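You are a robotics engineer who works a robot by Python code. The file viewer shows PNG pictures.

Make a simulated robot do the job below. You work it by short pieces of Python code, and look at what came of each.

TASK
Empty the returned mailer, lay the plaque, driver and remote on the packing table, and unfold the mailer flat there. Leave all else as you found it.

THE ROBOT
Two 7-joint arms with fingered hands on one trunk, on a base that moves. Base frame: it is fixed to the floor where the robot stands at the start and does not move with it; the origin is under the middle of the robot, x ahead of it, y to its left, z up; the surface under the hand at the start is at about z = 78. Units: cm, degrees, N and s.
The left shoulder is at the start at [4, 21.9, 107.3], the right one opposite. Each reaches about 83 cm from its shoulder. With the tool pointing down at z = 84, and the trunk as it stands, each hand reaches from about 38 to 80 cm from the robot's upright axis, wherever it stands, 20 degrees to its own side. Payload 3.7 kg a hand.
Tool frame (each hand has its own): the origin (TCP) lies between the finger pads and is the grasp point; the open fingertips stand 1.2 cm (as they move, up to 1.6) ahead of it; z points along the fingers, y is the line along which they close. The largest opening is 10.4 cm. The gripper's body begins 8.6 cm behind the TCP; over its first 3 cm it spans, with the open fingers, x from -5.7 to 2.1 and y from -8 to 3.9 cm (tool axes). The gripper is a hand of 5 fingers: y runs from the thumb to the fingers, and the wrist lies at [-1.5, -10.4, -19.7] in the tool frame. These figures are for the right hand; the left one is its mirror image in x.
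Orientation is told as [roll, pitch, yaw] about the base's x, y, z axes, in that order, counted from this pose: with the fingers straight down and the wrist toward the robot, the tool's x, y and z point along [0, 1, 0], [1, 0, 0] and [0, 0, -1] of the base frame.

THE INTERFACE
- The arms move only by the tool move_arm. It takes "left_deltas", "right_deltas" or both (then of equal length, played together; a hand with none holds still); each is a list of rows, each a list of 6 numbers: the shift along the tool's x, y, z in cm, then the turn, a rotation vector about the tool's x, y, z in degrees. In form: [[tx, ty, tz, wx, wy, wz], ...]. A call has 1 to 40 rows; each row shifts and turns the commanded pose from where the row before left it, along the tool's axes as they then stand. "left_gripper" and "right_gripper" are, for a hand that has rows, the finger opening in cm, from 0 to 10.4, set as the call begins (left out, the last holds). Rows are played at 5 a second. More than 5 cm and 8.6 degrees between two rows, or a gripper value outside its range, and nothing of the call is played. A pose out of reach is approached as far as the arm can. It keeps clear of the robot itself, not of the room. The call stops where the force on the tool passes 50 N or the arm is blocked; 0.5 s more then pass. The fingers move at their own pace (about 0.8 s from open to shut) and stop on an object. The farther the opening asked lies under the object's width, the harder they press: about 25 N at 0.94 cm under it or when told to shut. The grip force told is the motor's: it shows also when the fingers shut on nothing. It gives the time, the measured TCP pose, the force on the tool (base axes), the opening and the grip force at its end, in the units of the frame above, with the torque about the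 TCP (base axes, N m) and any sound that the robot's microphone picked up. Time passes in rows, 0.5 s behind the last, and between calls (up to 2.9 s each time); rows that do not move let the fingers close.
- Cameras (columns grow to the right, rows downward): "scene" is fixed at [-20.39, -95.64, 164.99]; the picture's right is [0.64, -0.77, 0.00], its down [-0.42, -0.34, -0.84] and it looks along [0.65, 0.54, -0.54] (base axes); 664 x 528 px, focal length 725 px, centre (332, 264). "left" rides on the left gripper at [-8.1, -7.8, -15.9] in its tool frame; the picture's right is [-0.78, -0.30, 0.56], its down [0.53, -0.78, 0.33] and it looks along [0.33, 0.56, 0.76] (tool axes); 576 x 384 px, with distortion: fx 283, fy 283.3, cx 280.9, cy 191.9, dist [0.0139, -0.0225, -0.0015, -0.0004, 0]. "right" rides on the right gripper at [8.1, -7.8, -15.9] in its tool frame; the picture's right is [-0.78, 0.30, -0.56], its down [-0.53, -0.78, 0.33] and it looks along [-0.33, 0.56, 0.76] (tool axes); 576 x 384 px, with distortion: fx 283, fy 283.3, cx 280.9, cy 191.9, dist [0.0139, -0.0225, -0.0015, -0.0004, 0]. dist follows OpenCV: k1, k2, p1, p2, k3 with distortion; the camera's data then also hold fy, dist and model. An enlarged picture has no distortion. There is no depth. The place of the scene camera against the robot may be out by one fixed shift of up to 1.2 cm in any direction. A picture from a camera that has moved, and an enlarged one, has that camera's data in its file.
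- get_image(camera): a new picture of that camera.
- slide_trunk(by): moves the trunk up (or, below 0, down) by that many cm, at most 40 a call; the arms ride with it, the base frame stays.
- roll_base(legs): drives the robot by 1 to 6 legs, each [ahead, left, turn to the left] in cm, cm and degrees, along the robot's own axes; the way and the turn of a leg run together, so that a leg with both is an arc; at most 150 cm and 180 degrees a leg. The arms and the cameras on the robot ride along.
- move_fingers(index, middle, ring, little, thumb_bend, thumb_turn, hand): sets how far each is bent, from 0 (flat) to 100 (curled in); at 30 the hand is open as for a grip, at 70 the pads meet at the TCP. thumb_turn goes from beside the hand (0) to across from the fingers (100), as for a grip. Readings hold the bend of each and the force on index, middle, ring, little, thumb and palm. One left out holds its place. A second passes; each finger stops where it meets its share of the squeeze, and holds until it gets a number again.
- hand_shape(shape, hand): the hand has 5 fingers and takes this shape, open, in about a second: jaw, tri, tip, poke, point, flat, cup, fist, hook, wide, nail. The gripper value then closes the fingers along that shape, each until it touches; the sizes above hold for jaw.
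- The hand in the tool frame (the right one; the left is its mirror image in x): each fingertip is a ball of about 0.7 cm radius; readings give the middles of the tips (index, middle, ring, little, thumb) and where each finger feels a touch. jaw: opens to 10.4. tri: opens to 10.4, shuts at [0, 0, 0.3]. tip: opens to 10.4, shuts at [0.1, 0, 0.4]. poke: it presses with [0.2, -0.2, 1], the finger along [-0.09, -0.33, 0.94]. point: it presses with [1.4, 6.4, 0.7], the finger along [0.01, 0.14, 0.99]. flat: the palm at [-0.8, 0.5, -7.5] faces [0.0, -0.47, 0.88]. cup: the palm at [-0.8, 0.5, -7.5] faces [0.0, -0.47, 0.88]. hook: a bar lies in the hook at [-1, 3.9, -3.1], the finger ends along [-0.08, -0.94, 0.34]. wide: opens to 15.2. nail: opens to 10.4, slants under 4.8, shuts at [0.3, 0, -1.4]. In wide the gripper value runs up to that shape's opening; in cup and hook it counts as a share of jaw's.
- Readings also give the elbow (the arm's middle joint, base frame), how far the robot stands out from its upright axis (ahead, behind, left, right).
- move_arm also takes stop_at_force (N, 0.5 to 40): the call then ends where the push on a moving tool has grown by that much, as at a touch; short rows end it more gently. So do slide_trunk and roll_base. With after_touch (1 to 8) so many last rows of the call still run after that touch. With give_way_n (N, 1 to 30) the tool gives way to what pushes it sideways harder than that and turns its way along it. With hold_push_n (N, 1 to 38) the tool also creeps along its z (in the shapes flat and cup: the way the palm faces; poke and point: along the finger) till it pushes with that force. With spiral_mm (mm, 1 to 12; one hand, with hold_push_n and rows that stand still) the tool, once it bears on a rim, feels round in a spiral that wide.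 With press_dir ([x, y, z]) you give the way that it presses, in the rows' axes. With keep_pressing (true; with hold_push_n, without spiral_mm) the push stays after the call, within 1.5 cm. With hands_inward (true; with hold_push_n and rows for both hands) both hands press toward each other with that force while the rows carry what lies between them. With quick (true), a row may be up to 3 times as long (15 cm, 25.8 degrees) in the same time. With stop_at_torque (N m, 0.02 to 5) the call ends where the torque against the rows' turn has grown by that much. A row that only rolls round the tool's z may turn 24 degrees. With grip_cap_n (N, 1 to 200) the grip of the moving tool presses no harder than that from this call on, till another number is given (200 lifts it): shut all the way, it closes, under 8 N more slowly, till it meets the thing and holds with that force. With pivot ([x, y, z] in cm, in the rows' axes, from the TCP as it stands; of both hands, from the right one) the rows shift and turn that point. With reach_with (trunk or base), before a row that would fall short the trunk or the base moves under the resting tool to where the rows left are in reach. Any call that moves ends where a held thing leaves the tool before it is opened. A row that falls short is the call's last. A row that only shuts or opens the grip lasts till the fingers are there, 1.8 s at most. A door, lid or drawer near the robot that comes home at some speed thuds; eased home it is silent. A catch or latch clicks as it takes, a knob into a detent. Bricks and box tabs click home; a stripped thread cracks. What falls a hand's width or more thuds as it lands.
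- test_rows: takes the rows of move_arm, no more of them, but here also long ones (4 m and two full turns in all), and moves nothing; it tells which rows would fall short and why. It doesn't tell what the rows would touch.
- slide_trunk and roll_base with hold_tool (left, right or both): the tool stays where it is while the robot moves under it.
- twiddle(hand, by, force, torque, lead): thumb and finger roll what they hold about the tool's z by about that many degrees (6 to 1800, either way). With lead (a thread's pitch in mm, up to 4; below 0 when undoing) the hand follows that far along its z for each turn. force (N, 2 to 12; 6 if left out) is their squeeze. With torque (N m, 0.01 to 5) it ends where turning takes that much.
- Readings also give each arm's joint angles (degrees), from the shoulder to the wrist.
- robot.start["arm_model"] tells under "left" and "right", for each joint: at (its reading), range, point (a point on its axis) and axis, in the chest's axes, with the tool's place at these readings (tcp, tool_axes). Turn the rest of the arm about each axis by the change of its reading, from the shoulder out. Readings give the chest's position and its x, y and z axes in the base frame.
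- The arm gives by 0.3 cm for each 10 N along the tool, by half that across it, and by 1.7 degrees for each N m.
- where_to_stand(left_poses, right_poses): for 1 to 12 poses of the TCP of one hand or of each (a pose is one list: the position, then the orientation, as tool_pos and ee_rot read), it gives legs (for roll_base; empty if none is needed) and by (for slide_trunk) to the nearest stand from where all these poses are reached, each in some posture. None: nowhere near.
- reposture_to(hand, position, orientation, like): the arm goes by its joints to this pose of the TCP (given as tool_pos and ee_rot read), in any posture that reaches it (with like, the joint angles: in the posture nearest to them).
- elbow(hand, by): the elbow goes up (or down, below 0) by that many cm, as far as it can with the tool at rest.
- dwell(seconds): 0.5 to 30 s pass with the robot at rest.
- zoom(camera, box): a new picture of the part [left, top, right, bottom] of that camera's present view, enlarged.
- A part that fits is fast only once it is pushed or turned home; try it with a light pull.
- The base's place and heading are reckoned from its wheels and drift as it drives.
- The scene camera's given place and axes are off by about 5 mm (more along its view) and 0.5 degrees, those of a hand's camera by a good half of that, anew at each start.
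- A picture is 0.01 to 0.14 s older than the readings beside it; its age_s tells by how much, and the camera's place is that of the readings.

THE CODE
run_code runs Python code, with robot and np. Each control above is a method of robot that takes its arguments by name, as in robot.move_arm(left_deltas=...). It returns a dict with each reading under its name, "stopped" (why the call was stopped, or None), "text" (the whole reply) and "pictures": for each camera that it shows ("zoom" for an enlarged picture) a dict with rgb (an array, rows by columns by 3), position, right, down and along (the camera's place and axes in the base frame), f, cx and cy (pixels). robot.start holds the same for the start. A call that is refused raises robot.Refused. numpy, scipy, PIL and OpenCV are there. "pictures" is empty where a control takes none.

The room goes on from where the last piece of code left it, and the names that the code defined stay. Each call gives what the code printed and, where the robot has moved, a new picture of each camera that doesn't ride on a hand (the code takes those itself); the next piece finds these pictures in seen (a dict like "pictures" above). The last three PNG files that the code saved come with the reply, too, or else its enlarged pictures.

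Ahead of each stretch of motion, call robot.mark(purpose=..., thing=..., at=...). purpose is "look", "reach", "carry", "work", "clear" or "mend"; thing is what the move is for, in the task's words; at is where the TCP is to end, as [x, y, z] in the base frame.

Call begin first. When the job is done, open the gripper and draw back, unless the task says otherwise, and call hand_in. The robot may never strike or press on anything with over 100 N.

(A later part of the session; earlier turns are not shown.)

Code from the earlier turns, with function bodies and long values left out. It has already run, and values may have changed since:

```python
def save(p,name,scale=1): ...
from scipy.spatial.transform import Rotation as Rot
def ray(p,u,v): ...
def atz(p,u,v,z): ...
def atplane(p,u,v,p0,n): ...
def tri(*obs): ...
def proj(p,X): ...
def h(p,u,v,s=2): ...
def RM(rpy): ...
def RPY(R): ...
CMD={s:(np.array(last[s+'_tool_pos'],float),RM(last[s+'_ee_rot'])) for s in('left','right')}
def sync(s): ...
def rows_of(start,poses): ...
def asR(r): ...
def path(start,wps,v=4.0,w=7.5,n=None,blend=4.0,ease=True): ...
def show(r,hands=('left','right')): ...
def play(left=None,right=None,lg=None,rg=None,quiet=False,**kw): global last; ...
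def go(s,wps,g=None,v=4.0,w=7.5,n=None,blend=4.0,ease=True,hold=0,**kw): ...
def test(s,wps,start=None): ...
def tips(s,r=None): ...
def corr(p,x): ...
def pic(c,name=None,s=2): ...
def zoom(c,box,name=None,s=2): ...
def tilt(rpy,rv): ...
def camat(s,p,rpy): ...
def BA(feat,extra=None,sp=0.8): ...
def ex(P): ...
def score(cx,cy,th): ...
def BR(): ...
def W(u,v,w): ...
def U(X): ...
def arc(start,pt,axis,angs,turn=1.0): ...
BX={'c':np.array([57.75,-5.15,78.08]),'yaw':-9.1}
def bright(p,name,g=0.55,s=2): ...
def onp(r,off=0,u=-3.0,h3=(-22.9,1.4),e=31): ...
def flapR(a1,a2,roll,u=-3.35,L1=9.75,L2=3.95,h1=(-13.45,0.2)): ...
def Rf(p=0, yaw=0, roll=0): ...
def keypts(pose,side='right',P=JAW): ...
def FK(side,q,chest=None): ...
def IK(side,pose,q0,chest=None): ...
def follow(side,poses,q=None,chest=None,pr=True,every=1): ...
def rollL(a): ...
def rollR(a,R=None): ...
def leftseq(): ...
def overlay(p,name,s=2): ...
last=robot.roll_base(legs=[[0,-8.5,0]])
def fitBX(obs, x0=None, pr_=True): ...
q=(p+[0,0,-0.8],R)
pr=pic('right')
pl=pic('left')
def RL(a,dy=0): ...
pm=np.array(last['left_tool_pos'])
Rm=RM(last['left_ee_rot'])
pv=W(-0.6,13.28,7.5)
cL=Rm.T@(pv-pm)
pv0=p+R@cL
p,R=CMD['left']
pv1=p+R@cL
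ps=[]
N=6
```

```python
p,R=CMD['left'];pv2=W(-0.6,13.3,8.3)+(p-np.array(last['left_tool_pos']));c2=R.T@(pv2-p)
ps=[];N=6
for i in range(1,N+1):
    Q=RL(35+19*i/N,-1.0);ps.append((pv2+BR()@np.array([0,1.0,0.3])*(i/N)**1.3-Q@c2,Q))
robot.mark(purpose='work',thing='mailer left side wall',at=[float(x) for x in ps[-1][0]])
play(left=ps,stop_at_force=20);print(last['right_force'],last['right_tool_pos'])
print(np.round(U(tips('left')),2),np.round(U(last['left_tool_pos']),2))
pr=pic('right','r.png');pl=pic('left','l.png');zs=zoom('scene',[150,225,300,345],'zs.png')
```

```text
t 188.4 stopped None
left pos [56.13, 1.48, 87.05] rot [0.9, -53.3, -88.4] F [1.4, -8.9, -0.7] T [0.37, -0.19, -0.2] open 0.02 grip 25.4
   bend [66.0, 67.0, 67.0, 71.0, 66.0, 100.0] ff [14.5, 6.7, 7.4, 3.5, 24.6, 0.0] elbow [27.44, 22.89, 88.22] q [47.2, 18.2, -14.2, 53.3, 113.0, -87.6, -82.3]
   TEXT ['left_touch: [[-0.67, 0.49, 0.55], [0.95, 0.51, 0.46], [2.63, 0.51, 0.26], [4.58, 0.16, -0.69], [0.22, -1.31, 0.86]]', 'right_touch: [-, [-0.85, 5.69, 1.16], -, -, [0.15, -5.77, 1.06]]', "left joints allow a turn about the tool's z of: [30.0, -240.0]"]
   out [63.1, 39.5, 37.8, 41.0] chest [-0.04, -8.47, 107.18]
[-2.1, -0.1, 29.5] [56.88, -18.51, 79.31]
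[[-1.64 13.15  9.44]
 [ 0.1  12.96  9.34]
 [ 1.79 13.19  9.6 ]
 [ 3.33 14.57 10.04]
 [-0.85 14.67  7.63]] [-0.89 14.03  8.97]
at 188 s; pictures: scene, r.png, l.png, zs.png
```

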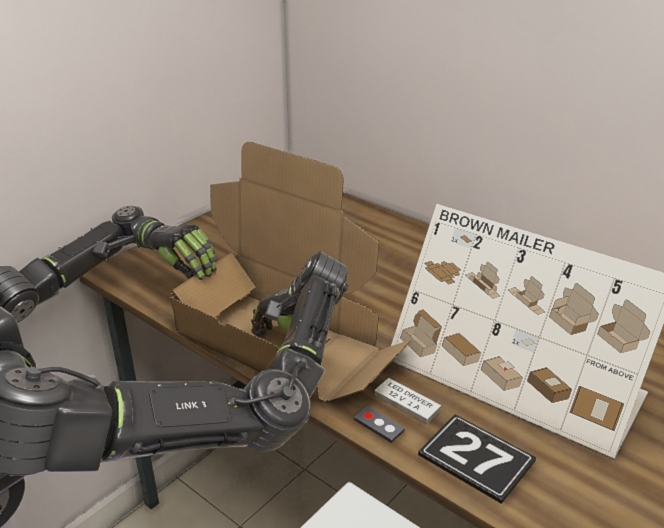

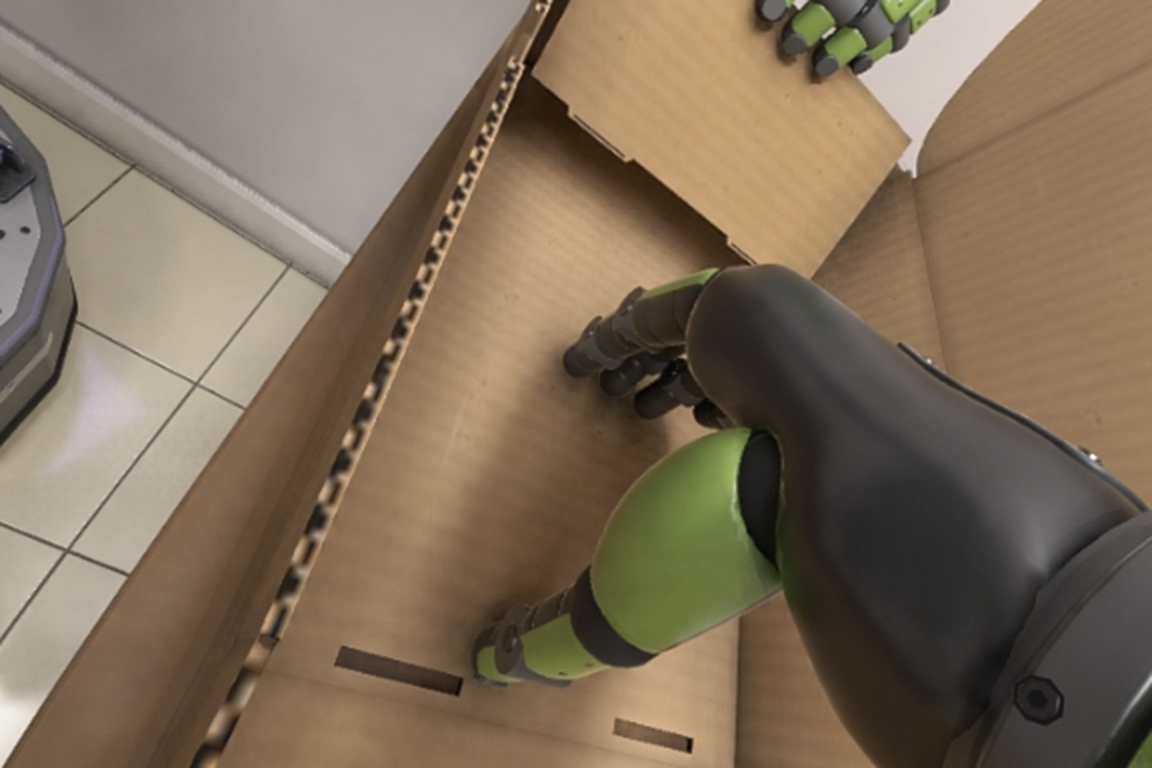

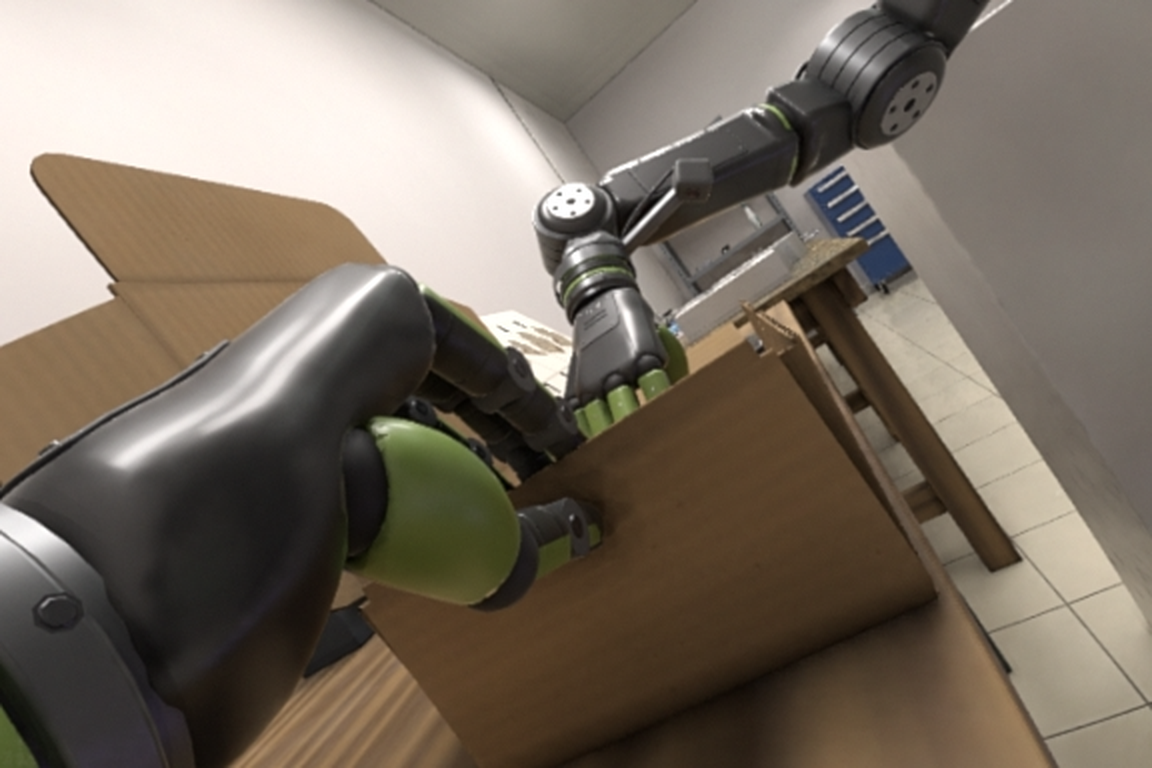

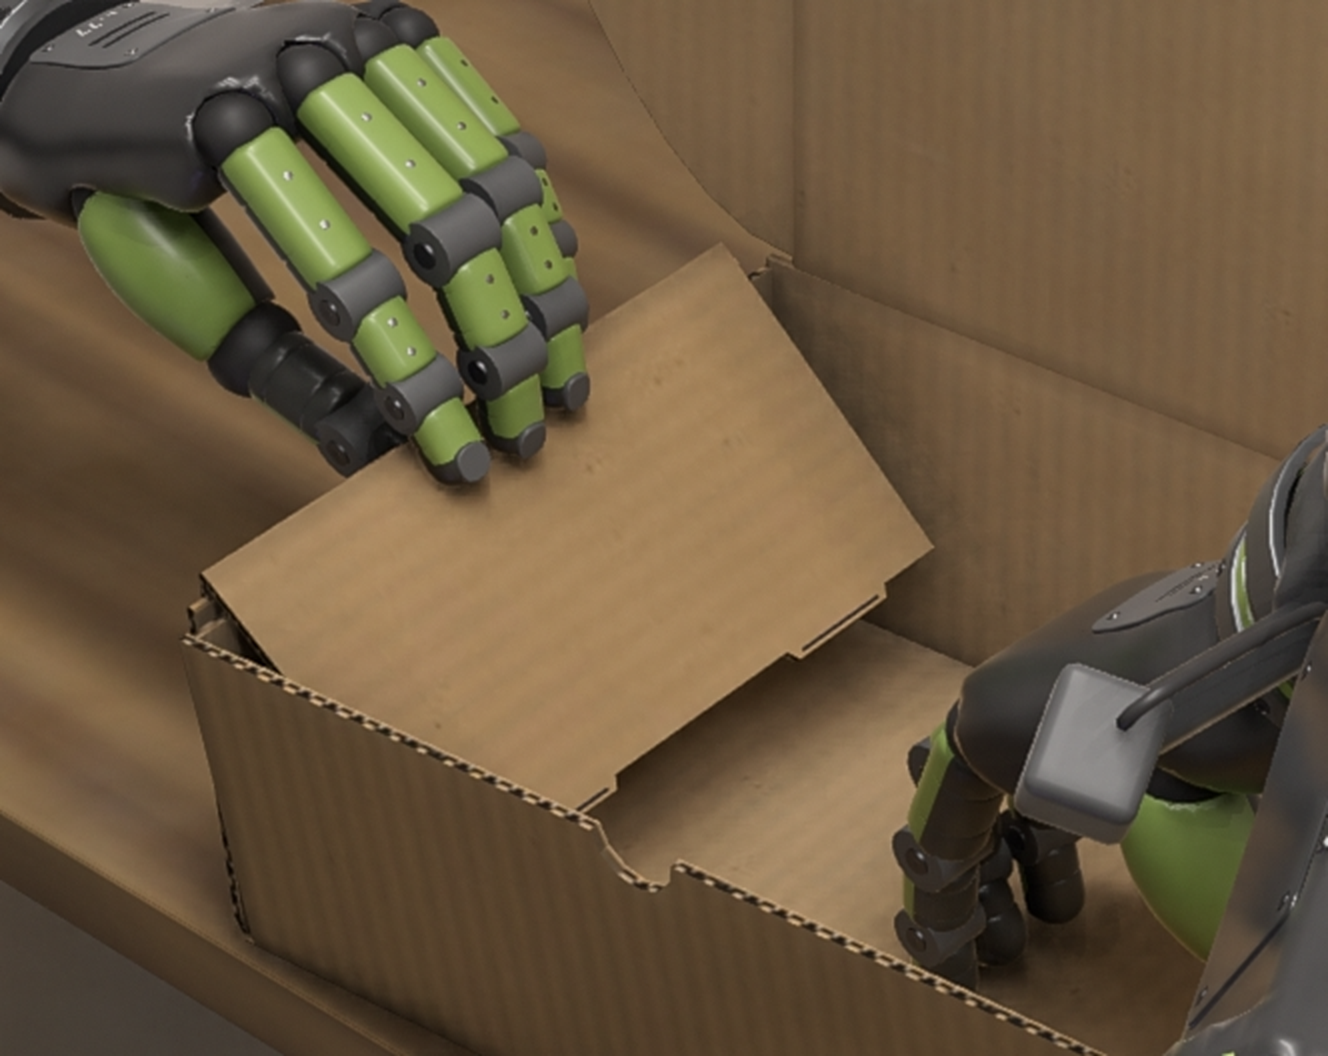

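```python
xr=fitBX([(pr,(340,646),(-6.45,-12.35,.29)),(pr,(462,678),(-2.9,-12.35,.29)),(pr,(617,718),(2.9,-12.35,.29)),(pr,(694,738),(6.45,-12.35,.29)),(pr,(738,640),(8.65,None,.29)),(pr,(735,750),(8.65,None,.29))])
BX['c']=W(0,0.35,0)
p,R=CMD['left'];h1=W(0,13.45,0.2)
ps=arc((p,R),h1,-BR()[:,0],np.linspace(0,25,9)[1:],turn=0.0)
ps=[(q+np.array([0,0,-0.12])*min(i+1,3)/3,Q) for i,(q,Q) in enumerate(ps)]
print([np.round(U(q),1) for q,_ in ps])
robot.mark(purpose='work',thing='mailer left side wall',at=[float(x) for x in ps[-1][0]])
play(left=ps,lg=0,grip_cap_n=12,stop_at_force=15);print(last['right_force'],last['right_tool_pos'])
print(np.round(U(tips('left')),2),np.round(U(last['left_tool_pos']),2))
pr=pic('right','r.png');pl=pic('left','l.png');zs=zoom('scene',[140,215,300,345],'zs.png')
```

```text
fit [ 58.18 -11.89   4.62] res [-0.11 -0.   -0.05 -0.01 -0.    0.01  0.08  0.    0.02  0.07]
[array([-0.6, 14.4,  8.7]), array([-0.6, 14.8,  8.6]), array([-0.6, 15.3,  8.4]), array([-0.6, 15.7,  8.3]), array([-0.6, 16.2,  8.2]), array([-0.6, 16.6,  8. ]), array([-0.6, 17.1,  7.9]), array([-0.6, 17.5,  7.6])]
t 190.7 stopped stopped in row 8 (left hand): the force on the tool changed by as much as was asked; the commanded pose now lies on the row's line, as far along as the tool got
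left pos [55.99, 5.11, 87.27] rot [2.0, -55.8, -88.7] F [-2.2, 0.8, 3.2] T [-0.04, -0.02, -0.03] open 0.27 grip 5.3
   bend [68.0, 68.0, 71.0, 72.0, 66.0, 100.0] ff [3.4, 3.2, 0.0, 0.0, 4.5, 0.0] elbow [26.98, 24.01, 88.41] q [47.2, 20.3, -11.3, 50.1, 115.1, -91.5, -84.8]
   TEXT ['left_touch: [[-0.67, 0.43, 0.79], [1.18, 0.69, 1.24], -, -, [-0.1, -0.85, 0.55]]', 'right_touch: [-, [-0.72, 5.48, 1.25], -, -, [0.29, -6.04, 0.85]]', "left joints allow a turn about the tool's z of: [30.0, -240.0]", "stopped in row 8 (left hand): the force on the tool changed by as much as was asked; the commanded pose now lies on the row's line, as far along as the tool got"]
   out [63.1, 39.6, 39.8, 40.8] chest [-0.19, -8.42, 107.16]
[2.0, 2.0, 31.8] [57.04, -18.19, 79.39]
[[-1.49 16.47  9.53]
 [ 0.28 16.38  9.73]
 [ 2.02 16.92  9.67]
 [ 3.44 18.07 10.33]
 [-0.77 17.83  7.96]] [-0.78 17.31  9.19]
at 191 s; pictures: scene, r.png, l.png, zs.png
```

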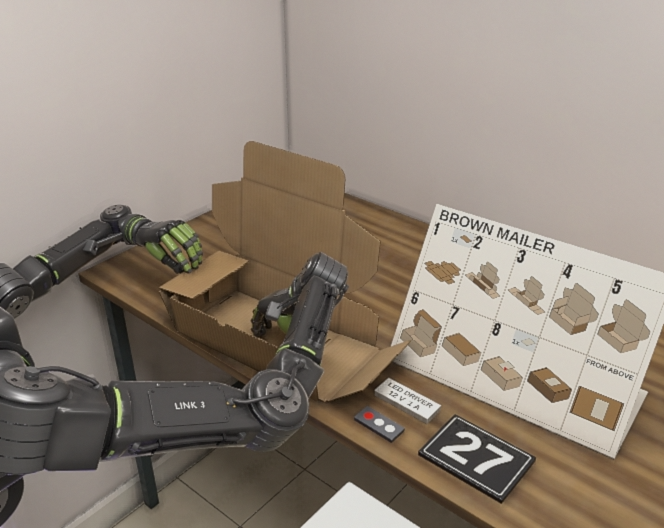

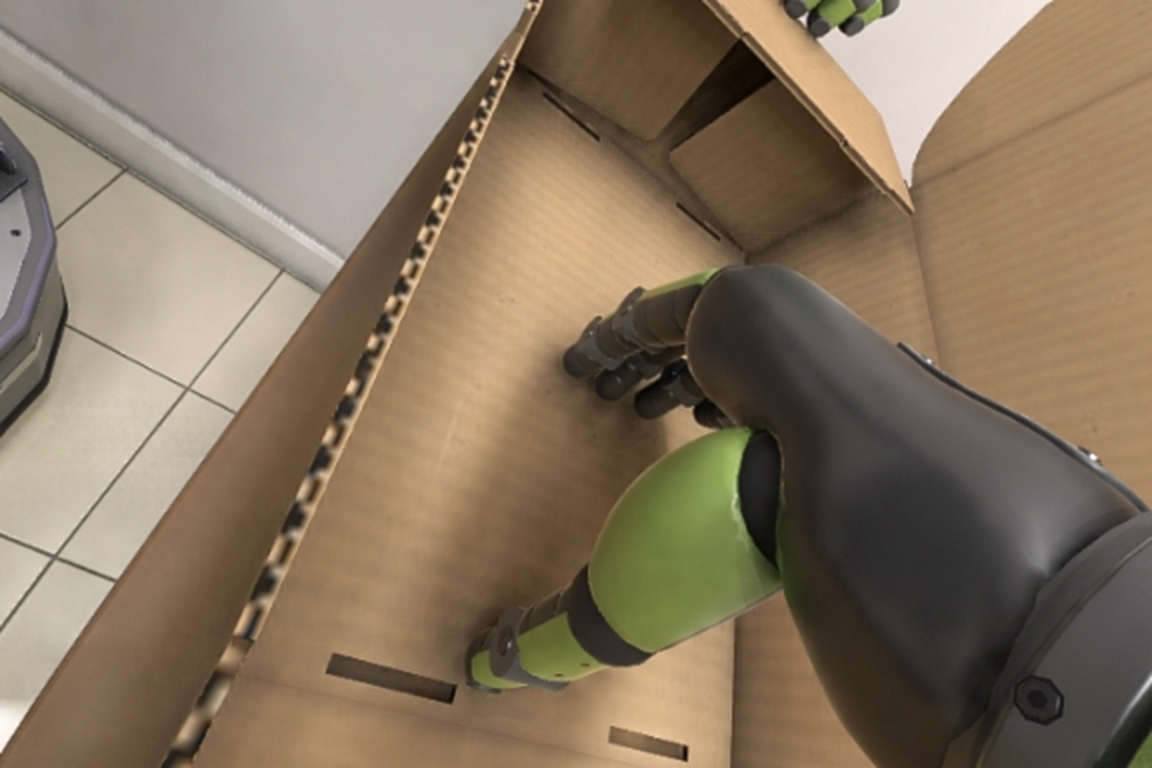

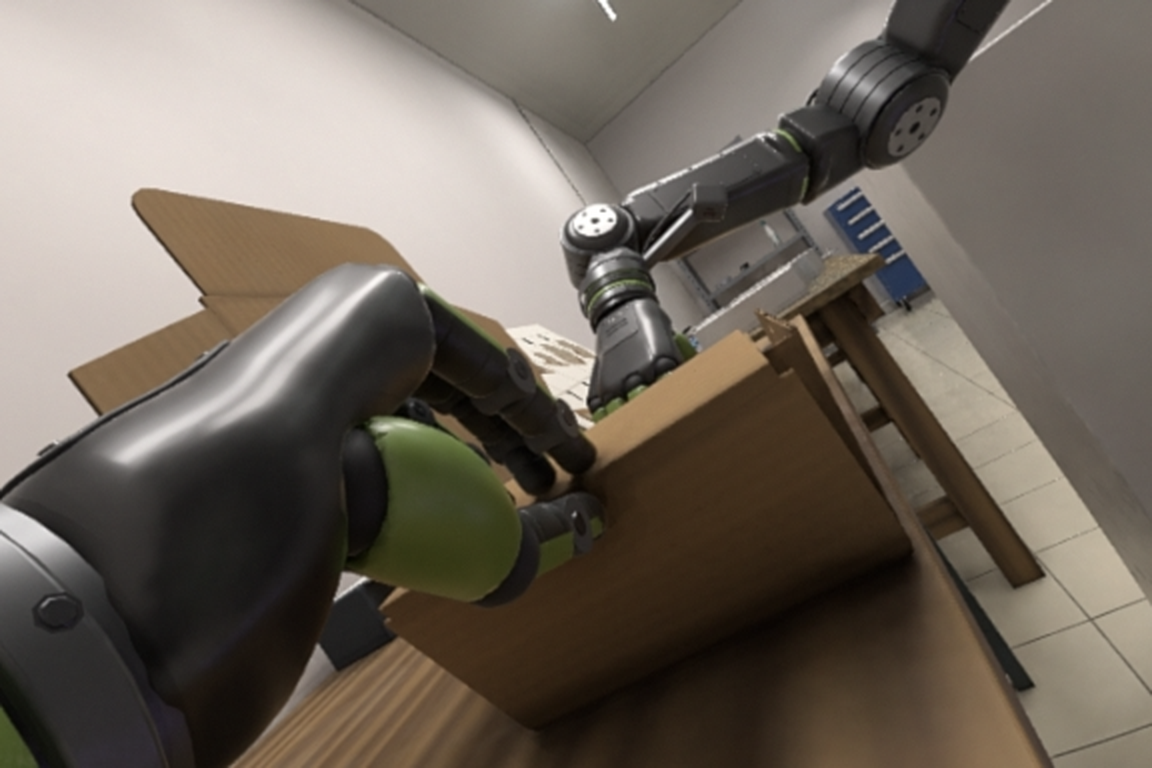

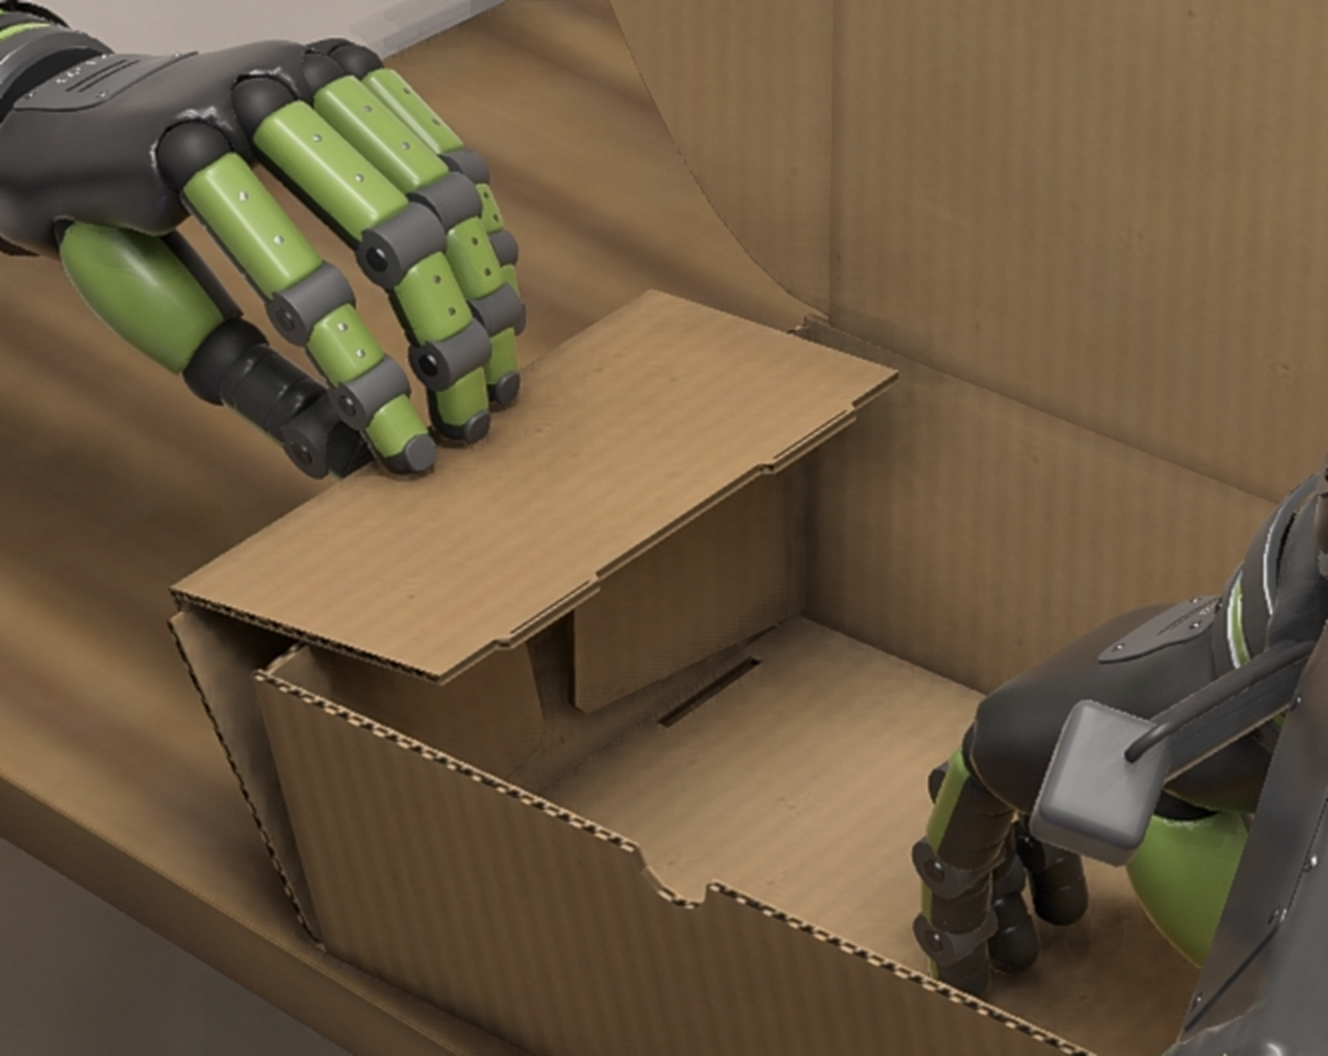

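```python
def cL_(v,w,a,u=-0.8): return (W(u,v,w),rollL(a))
test('left',[cL_(16.8,13.2,40),cL_(12,13.5,0),cL_(10.3,11.5,-25),cL_(11,8.9,-25),cL_(14,12,-35),cL_(17.5,13.6,47)])
wps=[cL_(17.5,10.3,53),cL_(16.6,13.0,38),cL_(12.5,13.4,0),cL_(10.2,12.2,-25)]
ps=path(CMD['left'],wps,v=2.5,w=8,blend=1.5);print(len(ps))
robot.mark(purpose='reach',thing='mailer left inner panel',at=[float(x) for x in ps[-1][0]])
play(left=ps,lg=5.5)
print(np.round(U(tips('left')),2),np.round(U(last['left_tool_pos']),2))
pr=pic('right','r.png');pl=pic('left','l.png');zs=zoom('scene',[140,215,300,345],'zs.png')
```

```text
every row is in reach
left fingertips at the last pose, as now bent (base frame): [[55.6, 4.2, 91.4], [57.4, 4.2, 91.5], [59.0, 5.0, 91.5], [60.4, 6.1, 92.3], [56.1, 5.8, 90.0]]
12
t 193.5 stopped None
left pos [56.56, -2.79, 90.92] rot [0.5, 24.1, -86.0] F [0.8, -5.7, 17.6] T [-0.59, -0.17, -0.03] open 5.42 grip 0.2
   bend [49.0, 52.0, 49.0, 49.0, 49.0, 100.0] ff [2.7, 15.6, 0.0, 0.0, 0.0, 0.1] elbow [35.64, 15.38, 104.18] q [82.5, 6.7, -58.4, 53.3, 73.6, -99.8, -43.8]
   TEXT ['left_touch: [[-0.56, 3.18, 0.92], [0.78, 3.18, 0.94], -, -, -]', 'right_touch: [-, [-0.76, 5.55, 1.1], -, -, [0.17, -5.98, 0.96]]', "left joints allow a turn about the tool's z of: [20.0, -160.0]"]
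   out [63.2, 39.5, 31.9, 40.8] chest [-0.28, -8.4, 107.63]
[[-1.35  6.31 10.99]
 [ 0.29  6.59 11.43]
 [ 1.99  6.36 11.4 ]
 [ 3.5   5.49 12.52]
 [-0.73 12.87 13.92]] [-0.76  9.39 12.84]
at 193 s; pictures: scene, r.png, l.png, zs.png
```

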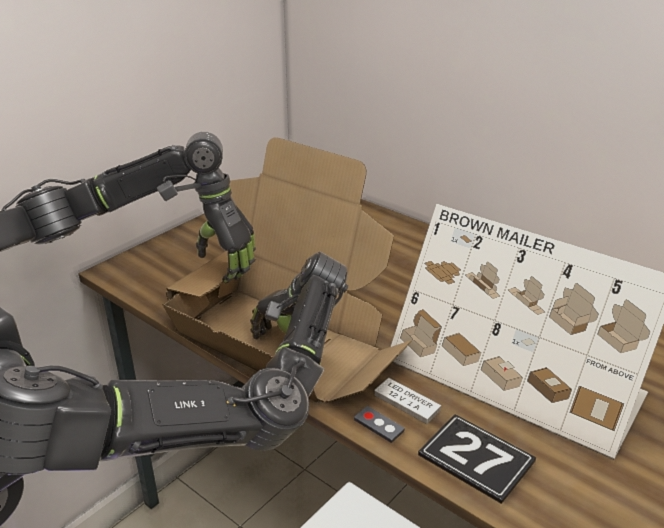

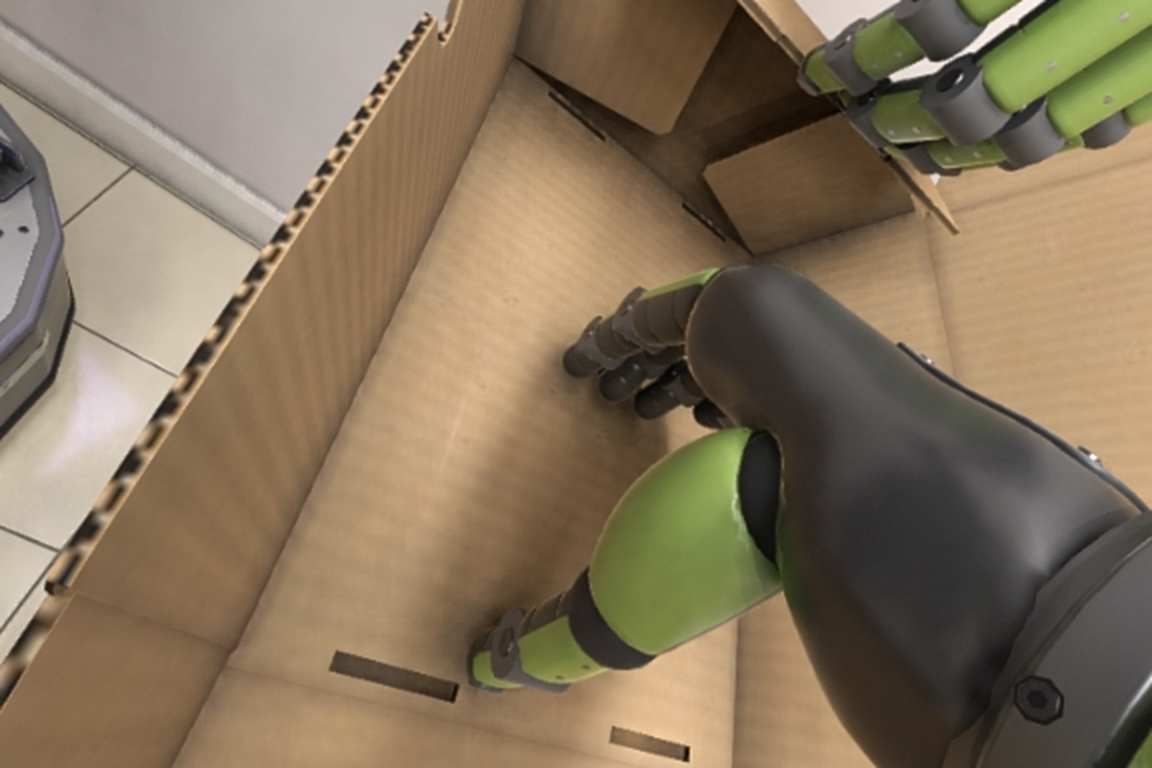

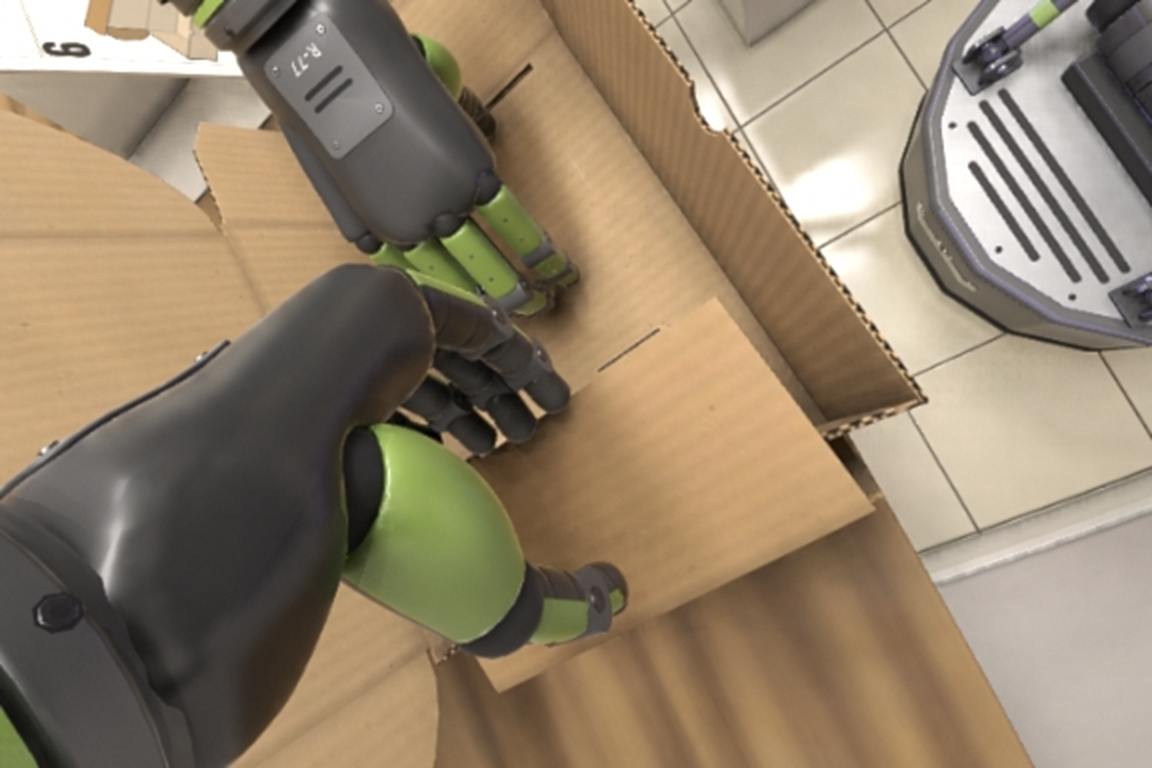

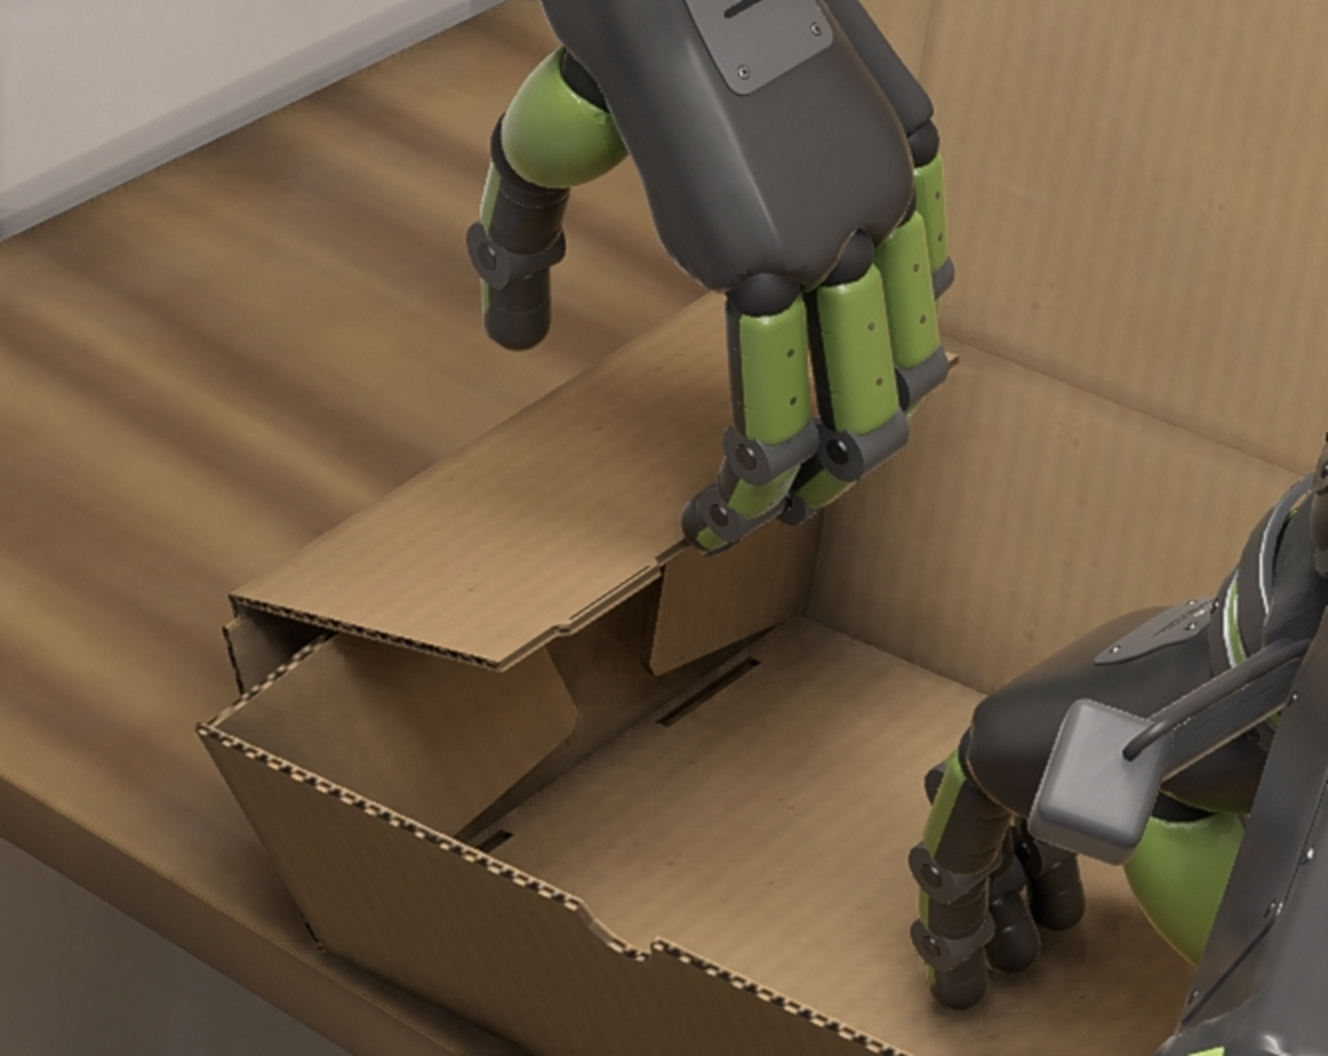

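```python
for nm,obs in {
 'free front':[h(zs,500,665),h(pl,717,298)],
 'fold front':[h(zs,232,597),h(pl,875,510)],
 'free back':[h(zs,957,357),h(pr,957,231)],
 'front wall top left':[h(zs,200,727),h(pl,925,401)],
 'front wall top right':[h(pr,52,590),h(pl,622,0)],
}.items():
    X,e=tri(*obs);print(nm,np.round(U(X),2),e)
print(np.round(U(CMD['left'][0]),2))
sync('left');p,R=CMD['left']
ps=[(p+BR()@np.array([0,-0.5,0.8]),R),(p+BR()@np.array([0,-1.4,1.0]),R)]
robot.mark(purpose='reach',thing='mailer left inner panel',at=[float(x) for x in ps[-1][0]])
play(left=ps);sync('left')
print(np.round(U(tips('left')),2),np.round(U(last['left_tool_pos']),2))
pr=pic('right','r.png');pl=pic('left','l.png');zs=zoom('scene',[140,215,300,345],'zs.png')
```

```text
free front [-7.93  6.71 10.37] [0.06, 0.06]
fold front [-8.21 15.48  8.95] [0.01, 0.01]
free back [ 7.34  6.25 11.08] [0.15, 0.15]
front wall top left [-11.51  13.24   7.99] [0.01, 0.01]
front wall top right [-12.22 -12.51  -0.76] [0.13, 0.13]
[-0.8 10.2 12.2]
t 194.4 stopped None
left pos [56.6, -3.38, 90.96] rot [-0.3, 25.6, -85.8] F [0.0, 0.9, 2.8] T [-0.05, -0.07, 0.01] open 5.46 grip 0.1
   bend [49.0, 46.0, 49.0, 49.0, 49.0, 100.0] ff [0.0, 2.5, 0.1, 0.0, 0.0, 0.1] elbow [35.44, 14.34, 104.94] q [83.5, 4.4, -59.0, 50.6, 73.0, -100.6, -43.5]
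   TEXT ['left_touch: [-, [0.81, 3.7, 1.41], -, -, -]', 'right_touch: [-, [-0.76, 5.31, 1.21], -, -, [0.31, -6.01, 0.91]]', "left joints allow a turn about the tool's z of: [20.0, -160.0]"]
   out [63.4, 39.4, 30.7, 40.8] chest [-0.04, -8.35, 107.5]
[[-1.37  5.94 11.14]
 [ 0.39  5.68 10.73]
 [ 2.    5.83 11.33]
 [ 3.53  4.95 12.4 ]
 [-0.75 12.25 14.05]] [-0.76  8.8  12.88]
at 194 s; pictures: scene, r.png, l.png, zs.png
```

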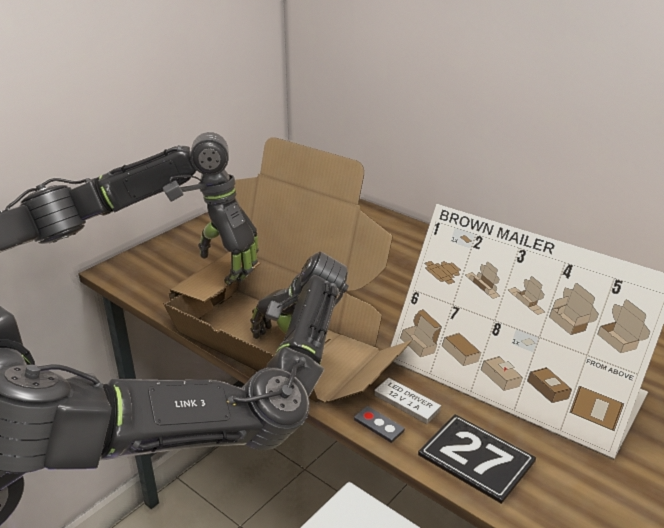

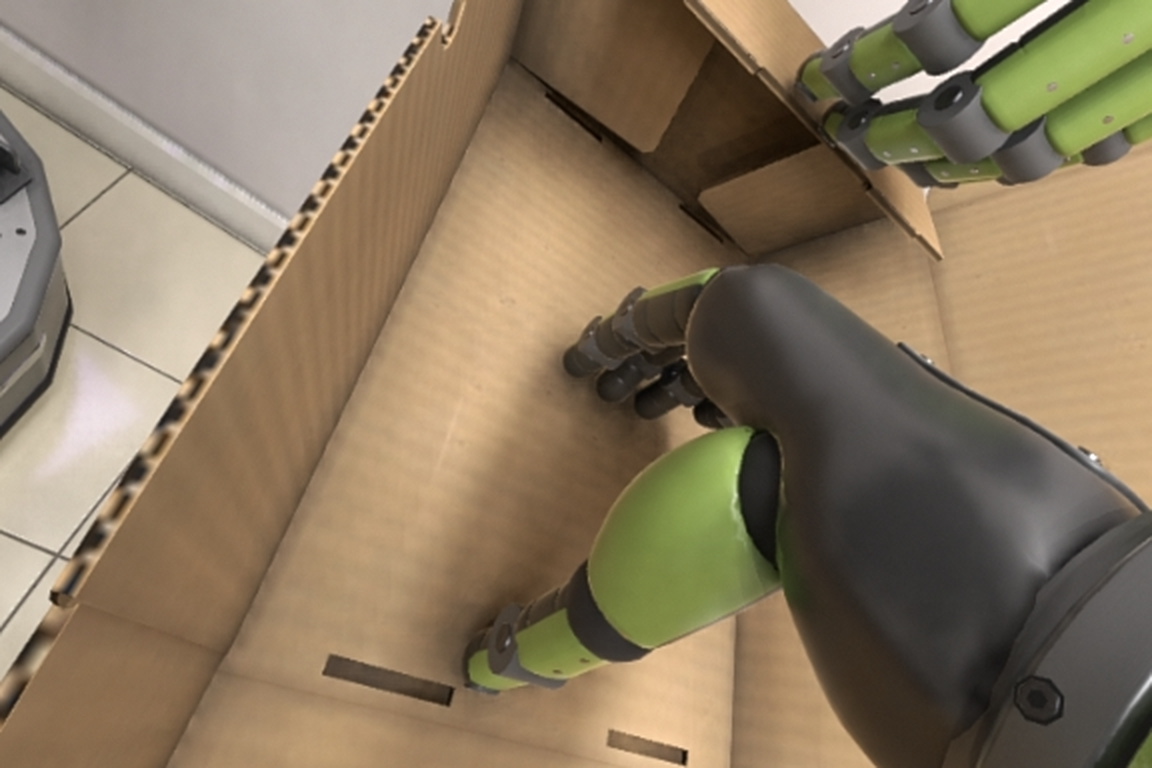

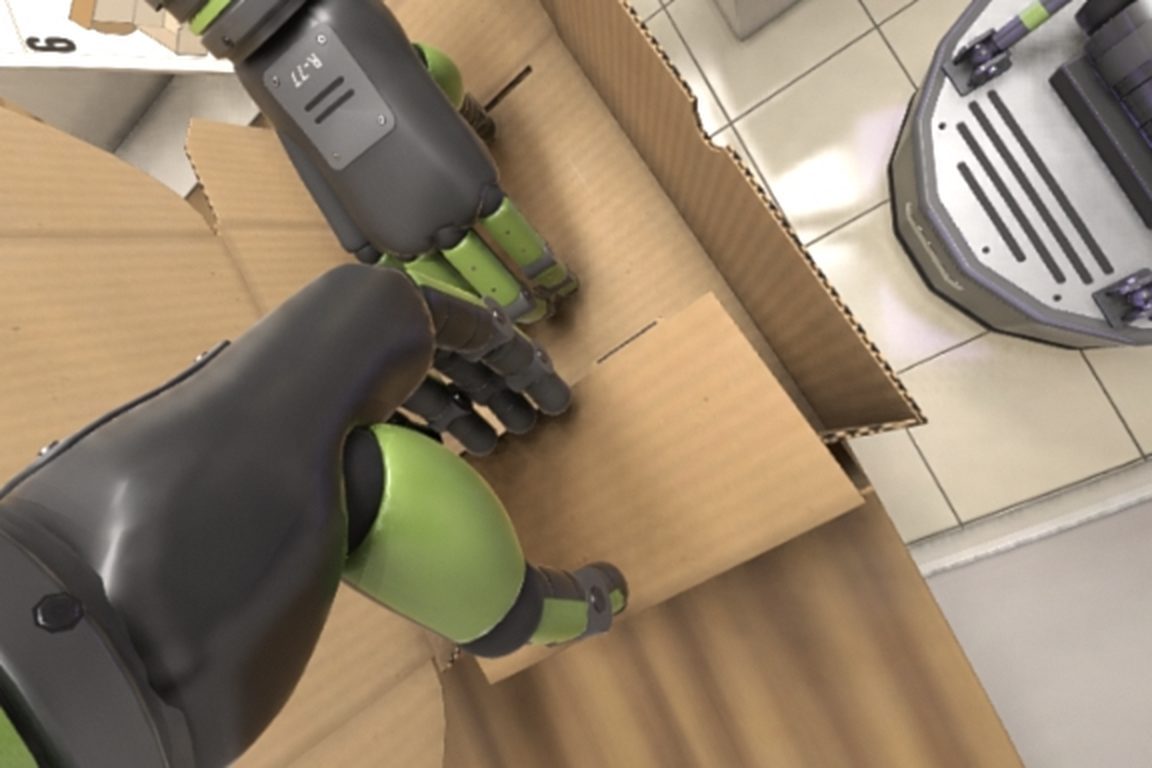

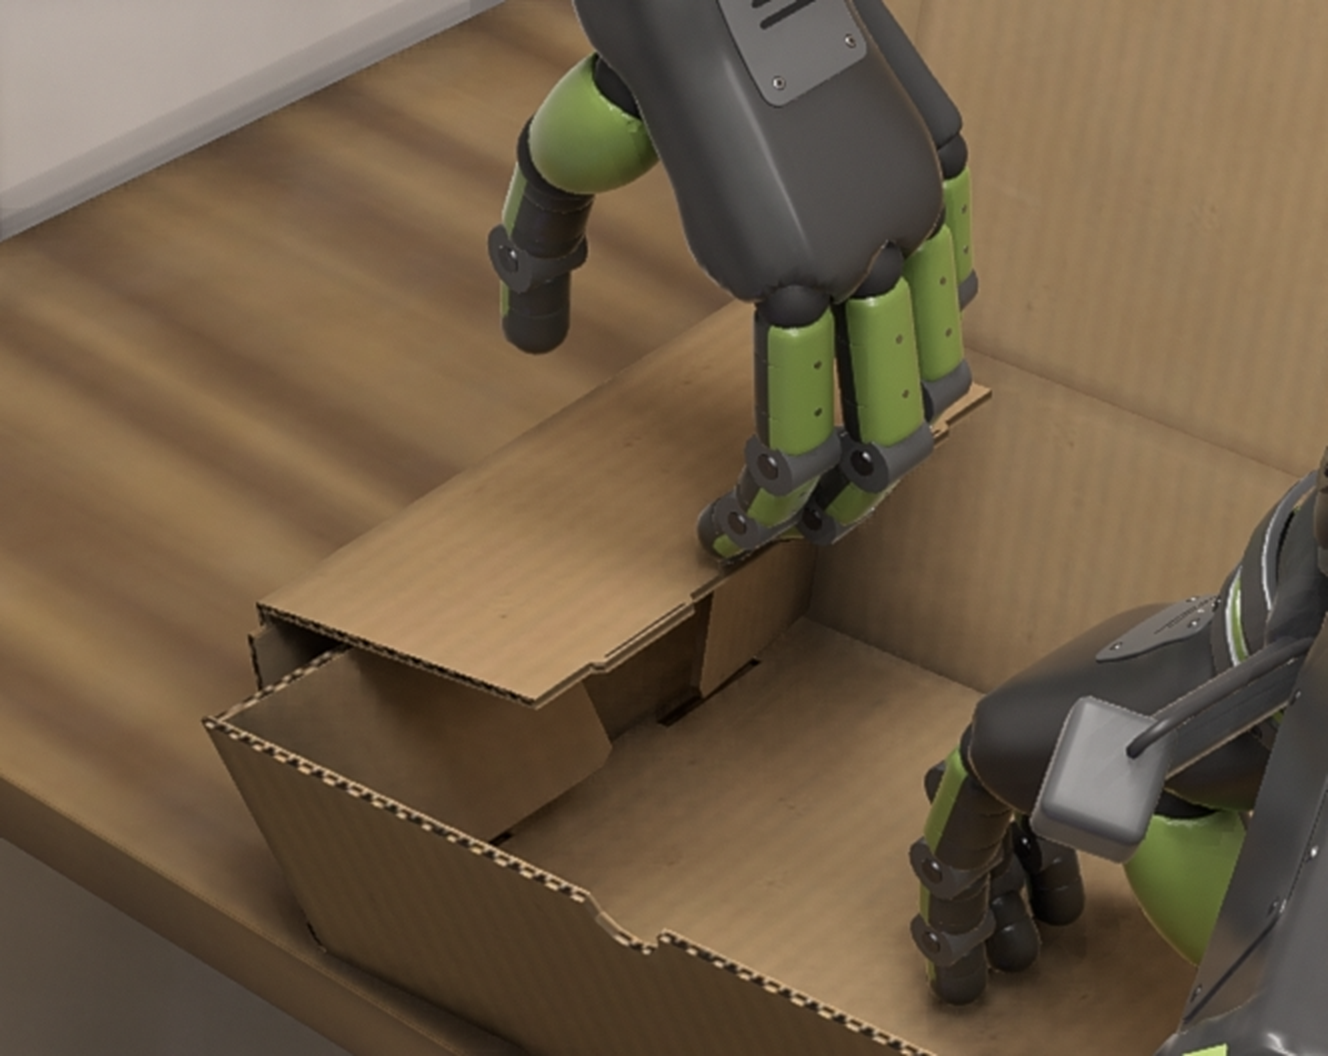

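```python
wps=[cL_(8.6,14.3,-25),cL_(7.0,14.3,-25),cL_(6.7,12.6,-25)]
ps=path(CMD['left'],wps,v=1.3,w=8,blend=0.6);print(len(ps))
robot.mark(purpose='reach',thing='mailer left inner panel',at=[float(x) for x in ps[-1][0]])
play(left=ps)
print(np.round(U(tips('left')),2),np.round(U(last['left_tool_pos']),2))
pr=pic('right','r.png');pl=pic('left','l.png');zs=zoom('scene',[140,215,300,345],'zs.png')
```

```text
5
t 196.5 stopped None
left pos [56.95, -5.73, 90.46] rot [-0.2, 25.2, -86.3] F [-0.1, 1.2, -0.1] T [0.01, 0.01, -0.01] open 5.57 grip 0.1
   bend [49.0, 49.0, 49.0, 49.0, 49.0, 100.0] ff [0.0, 0.1, 0.0, 0.1, 0.0, 0.0] elbow [35.62, 12.41, 105.05] q [83.6, 0.9, -59.1, 46.8, 72.0, -98.9, -44.2]
   TEXT ['right_touch: [-, [-0.88, 5.41, 1.22], -, -, [0.29, -5.96, 0.92]]', "left joints allow a turn about the tool's z of: [10.0, -150.0]"]
   out [63.6, 39.4, 28.7, 40.8] chest [-0.03, -8.39, 107.51]
[[-1.1   3.42 10.57]
 [ 0.53  3.46 10.43]
 [ 2.16  3.43 10.85]
 [ 3.68  2.54 11.94]
 [-0.53  9.89 13.52]] [-0.58  6.43 12.38]
at 197 s; pictures: scene, r.png, l.png, zs.png
```

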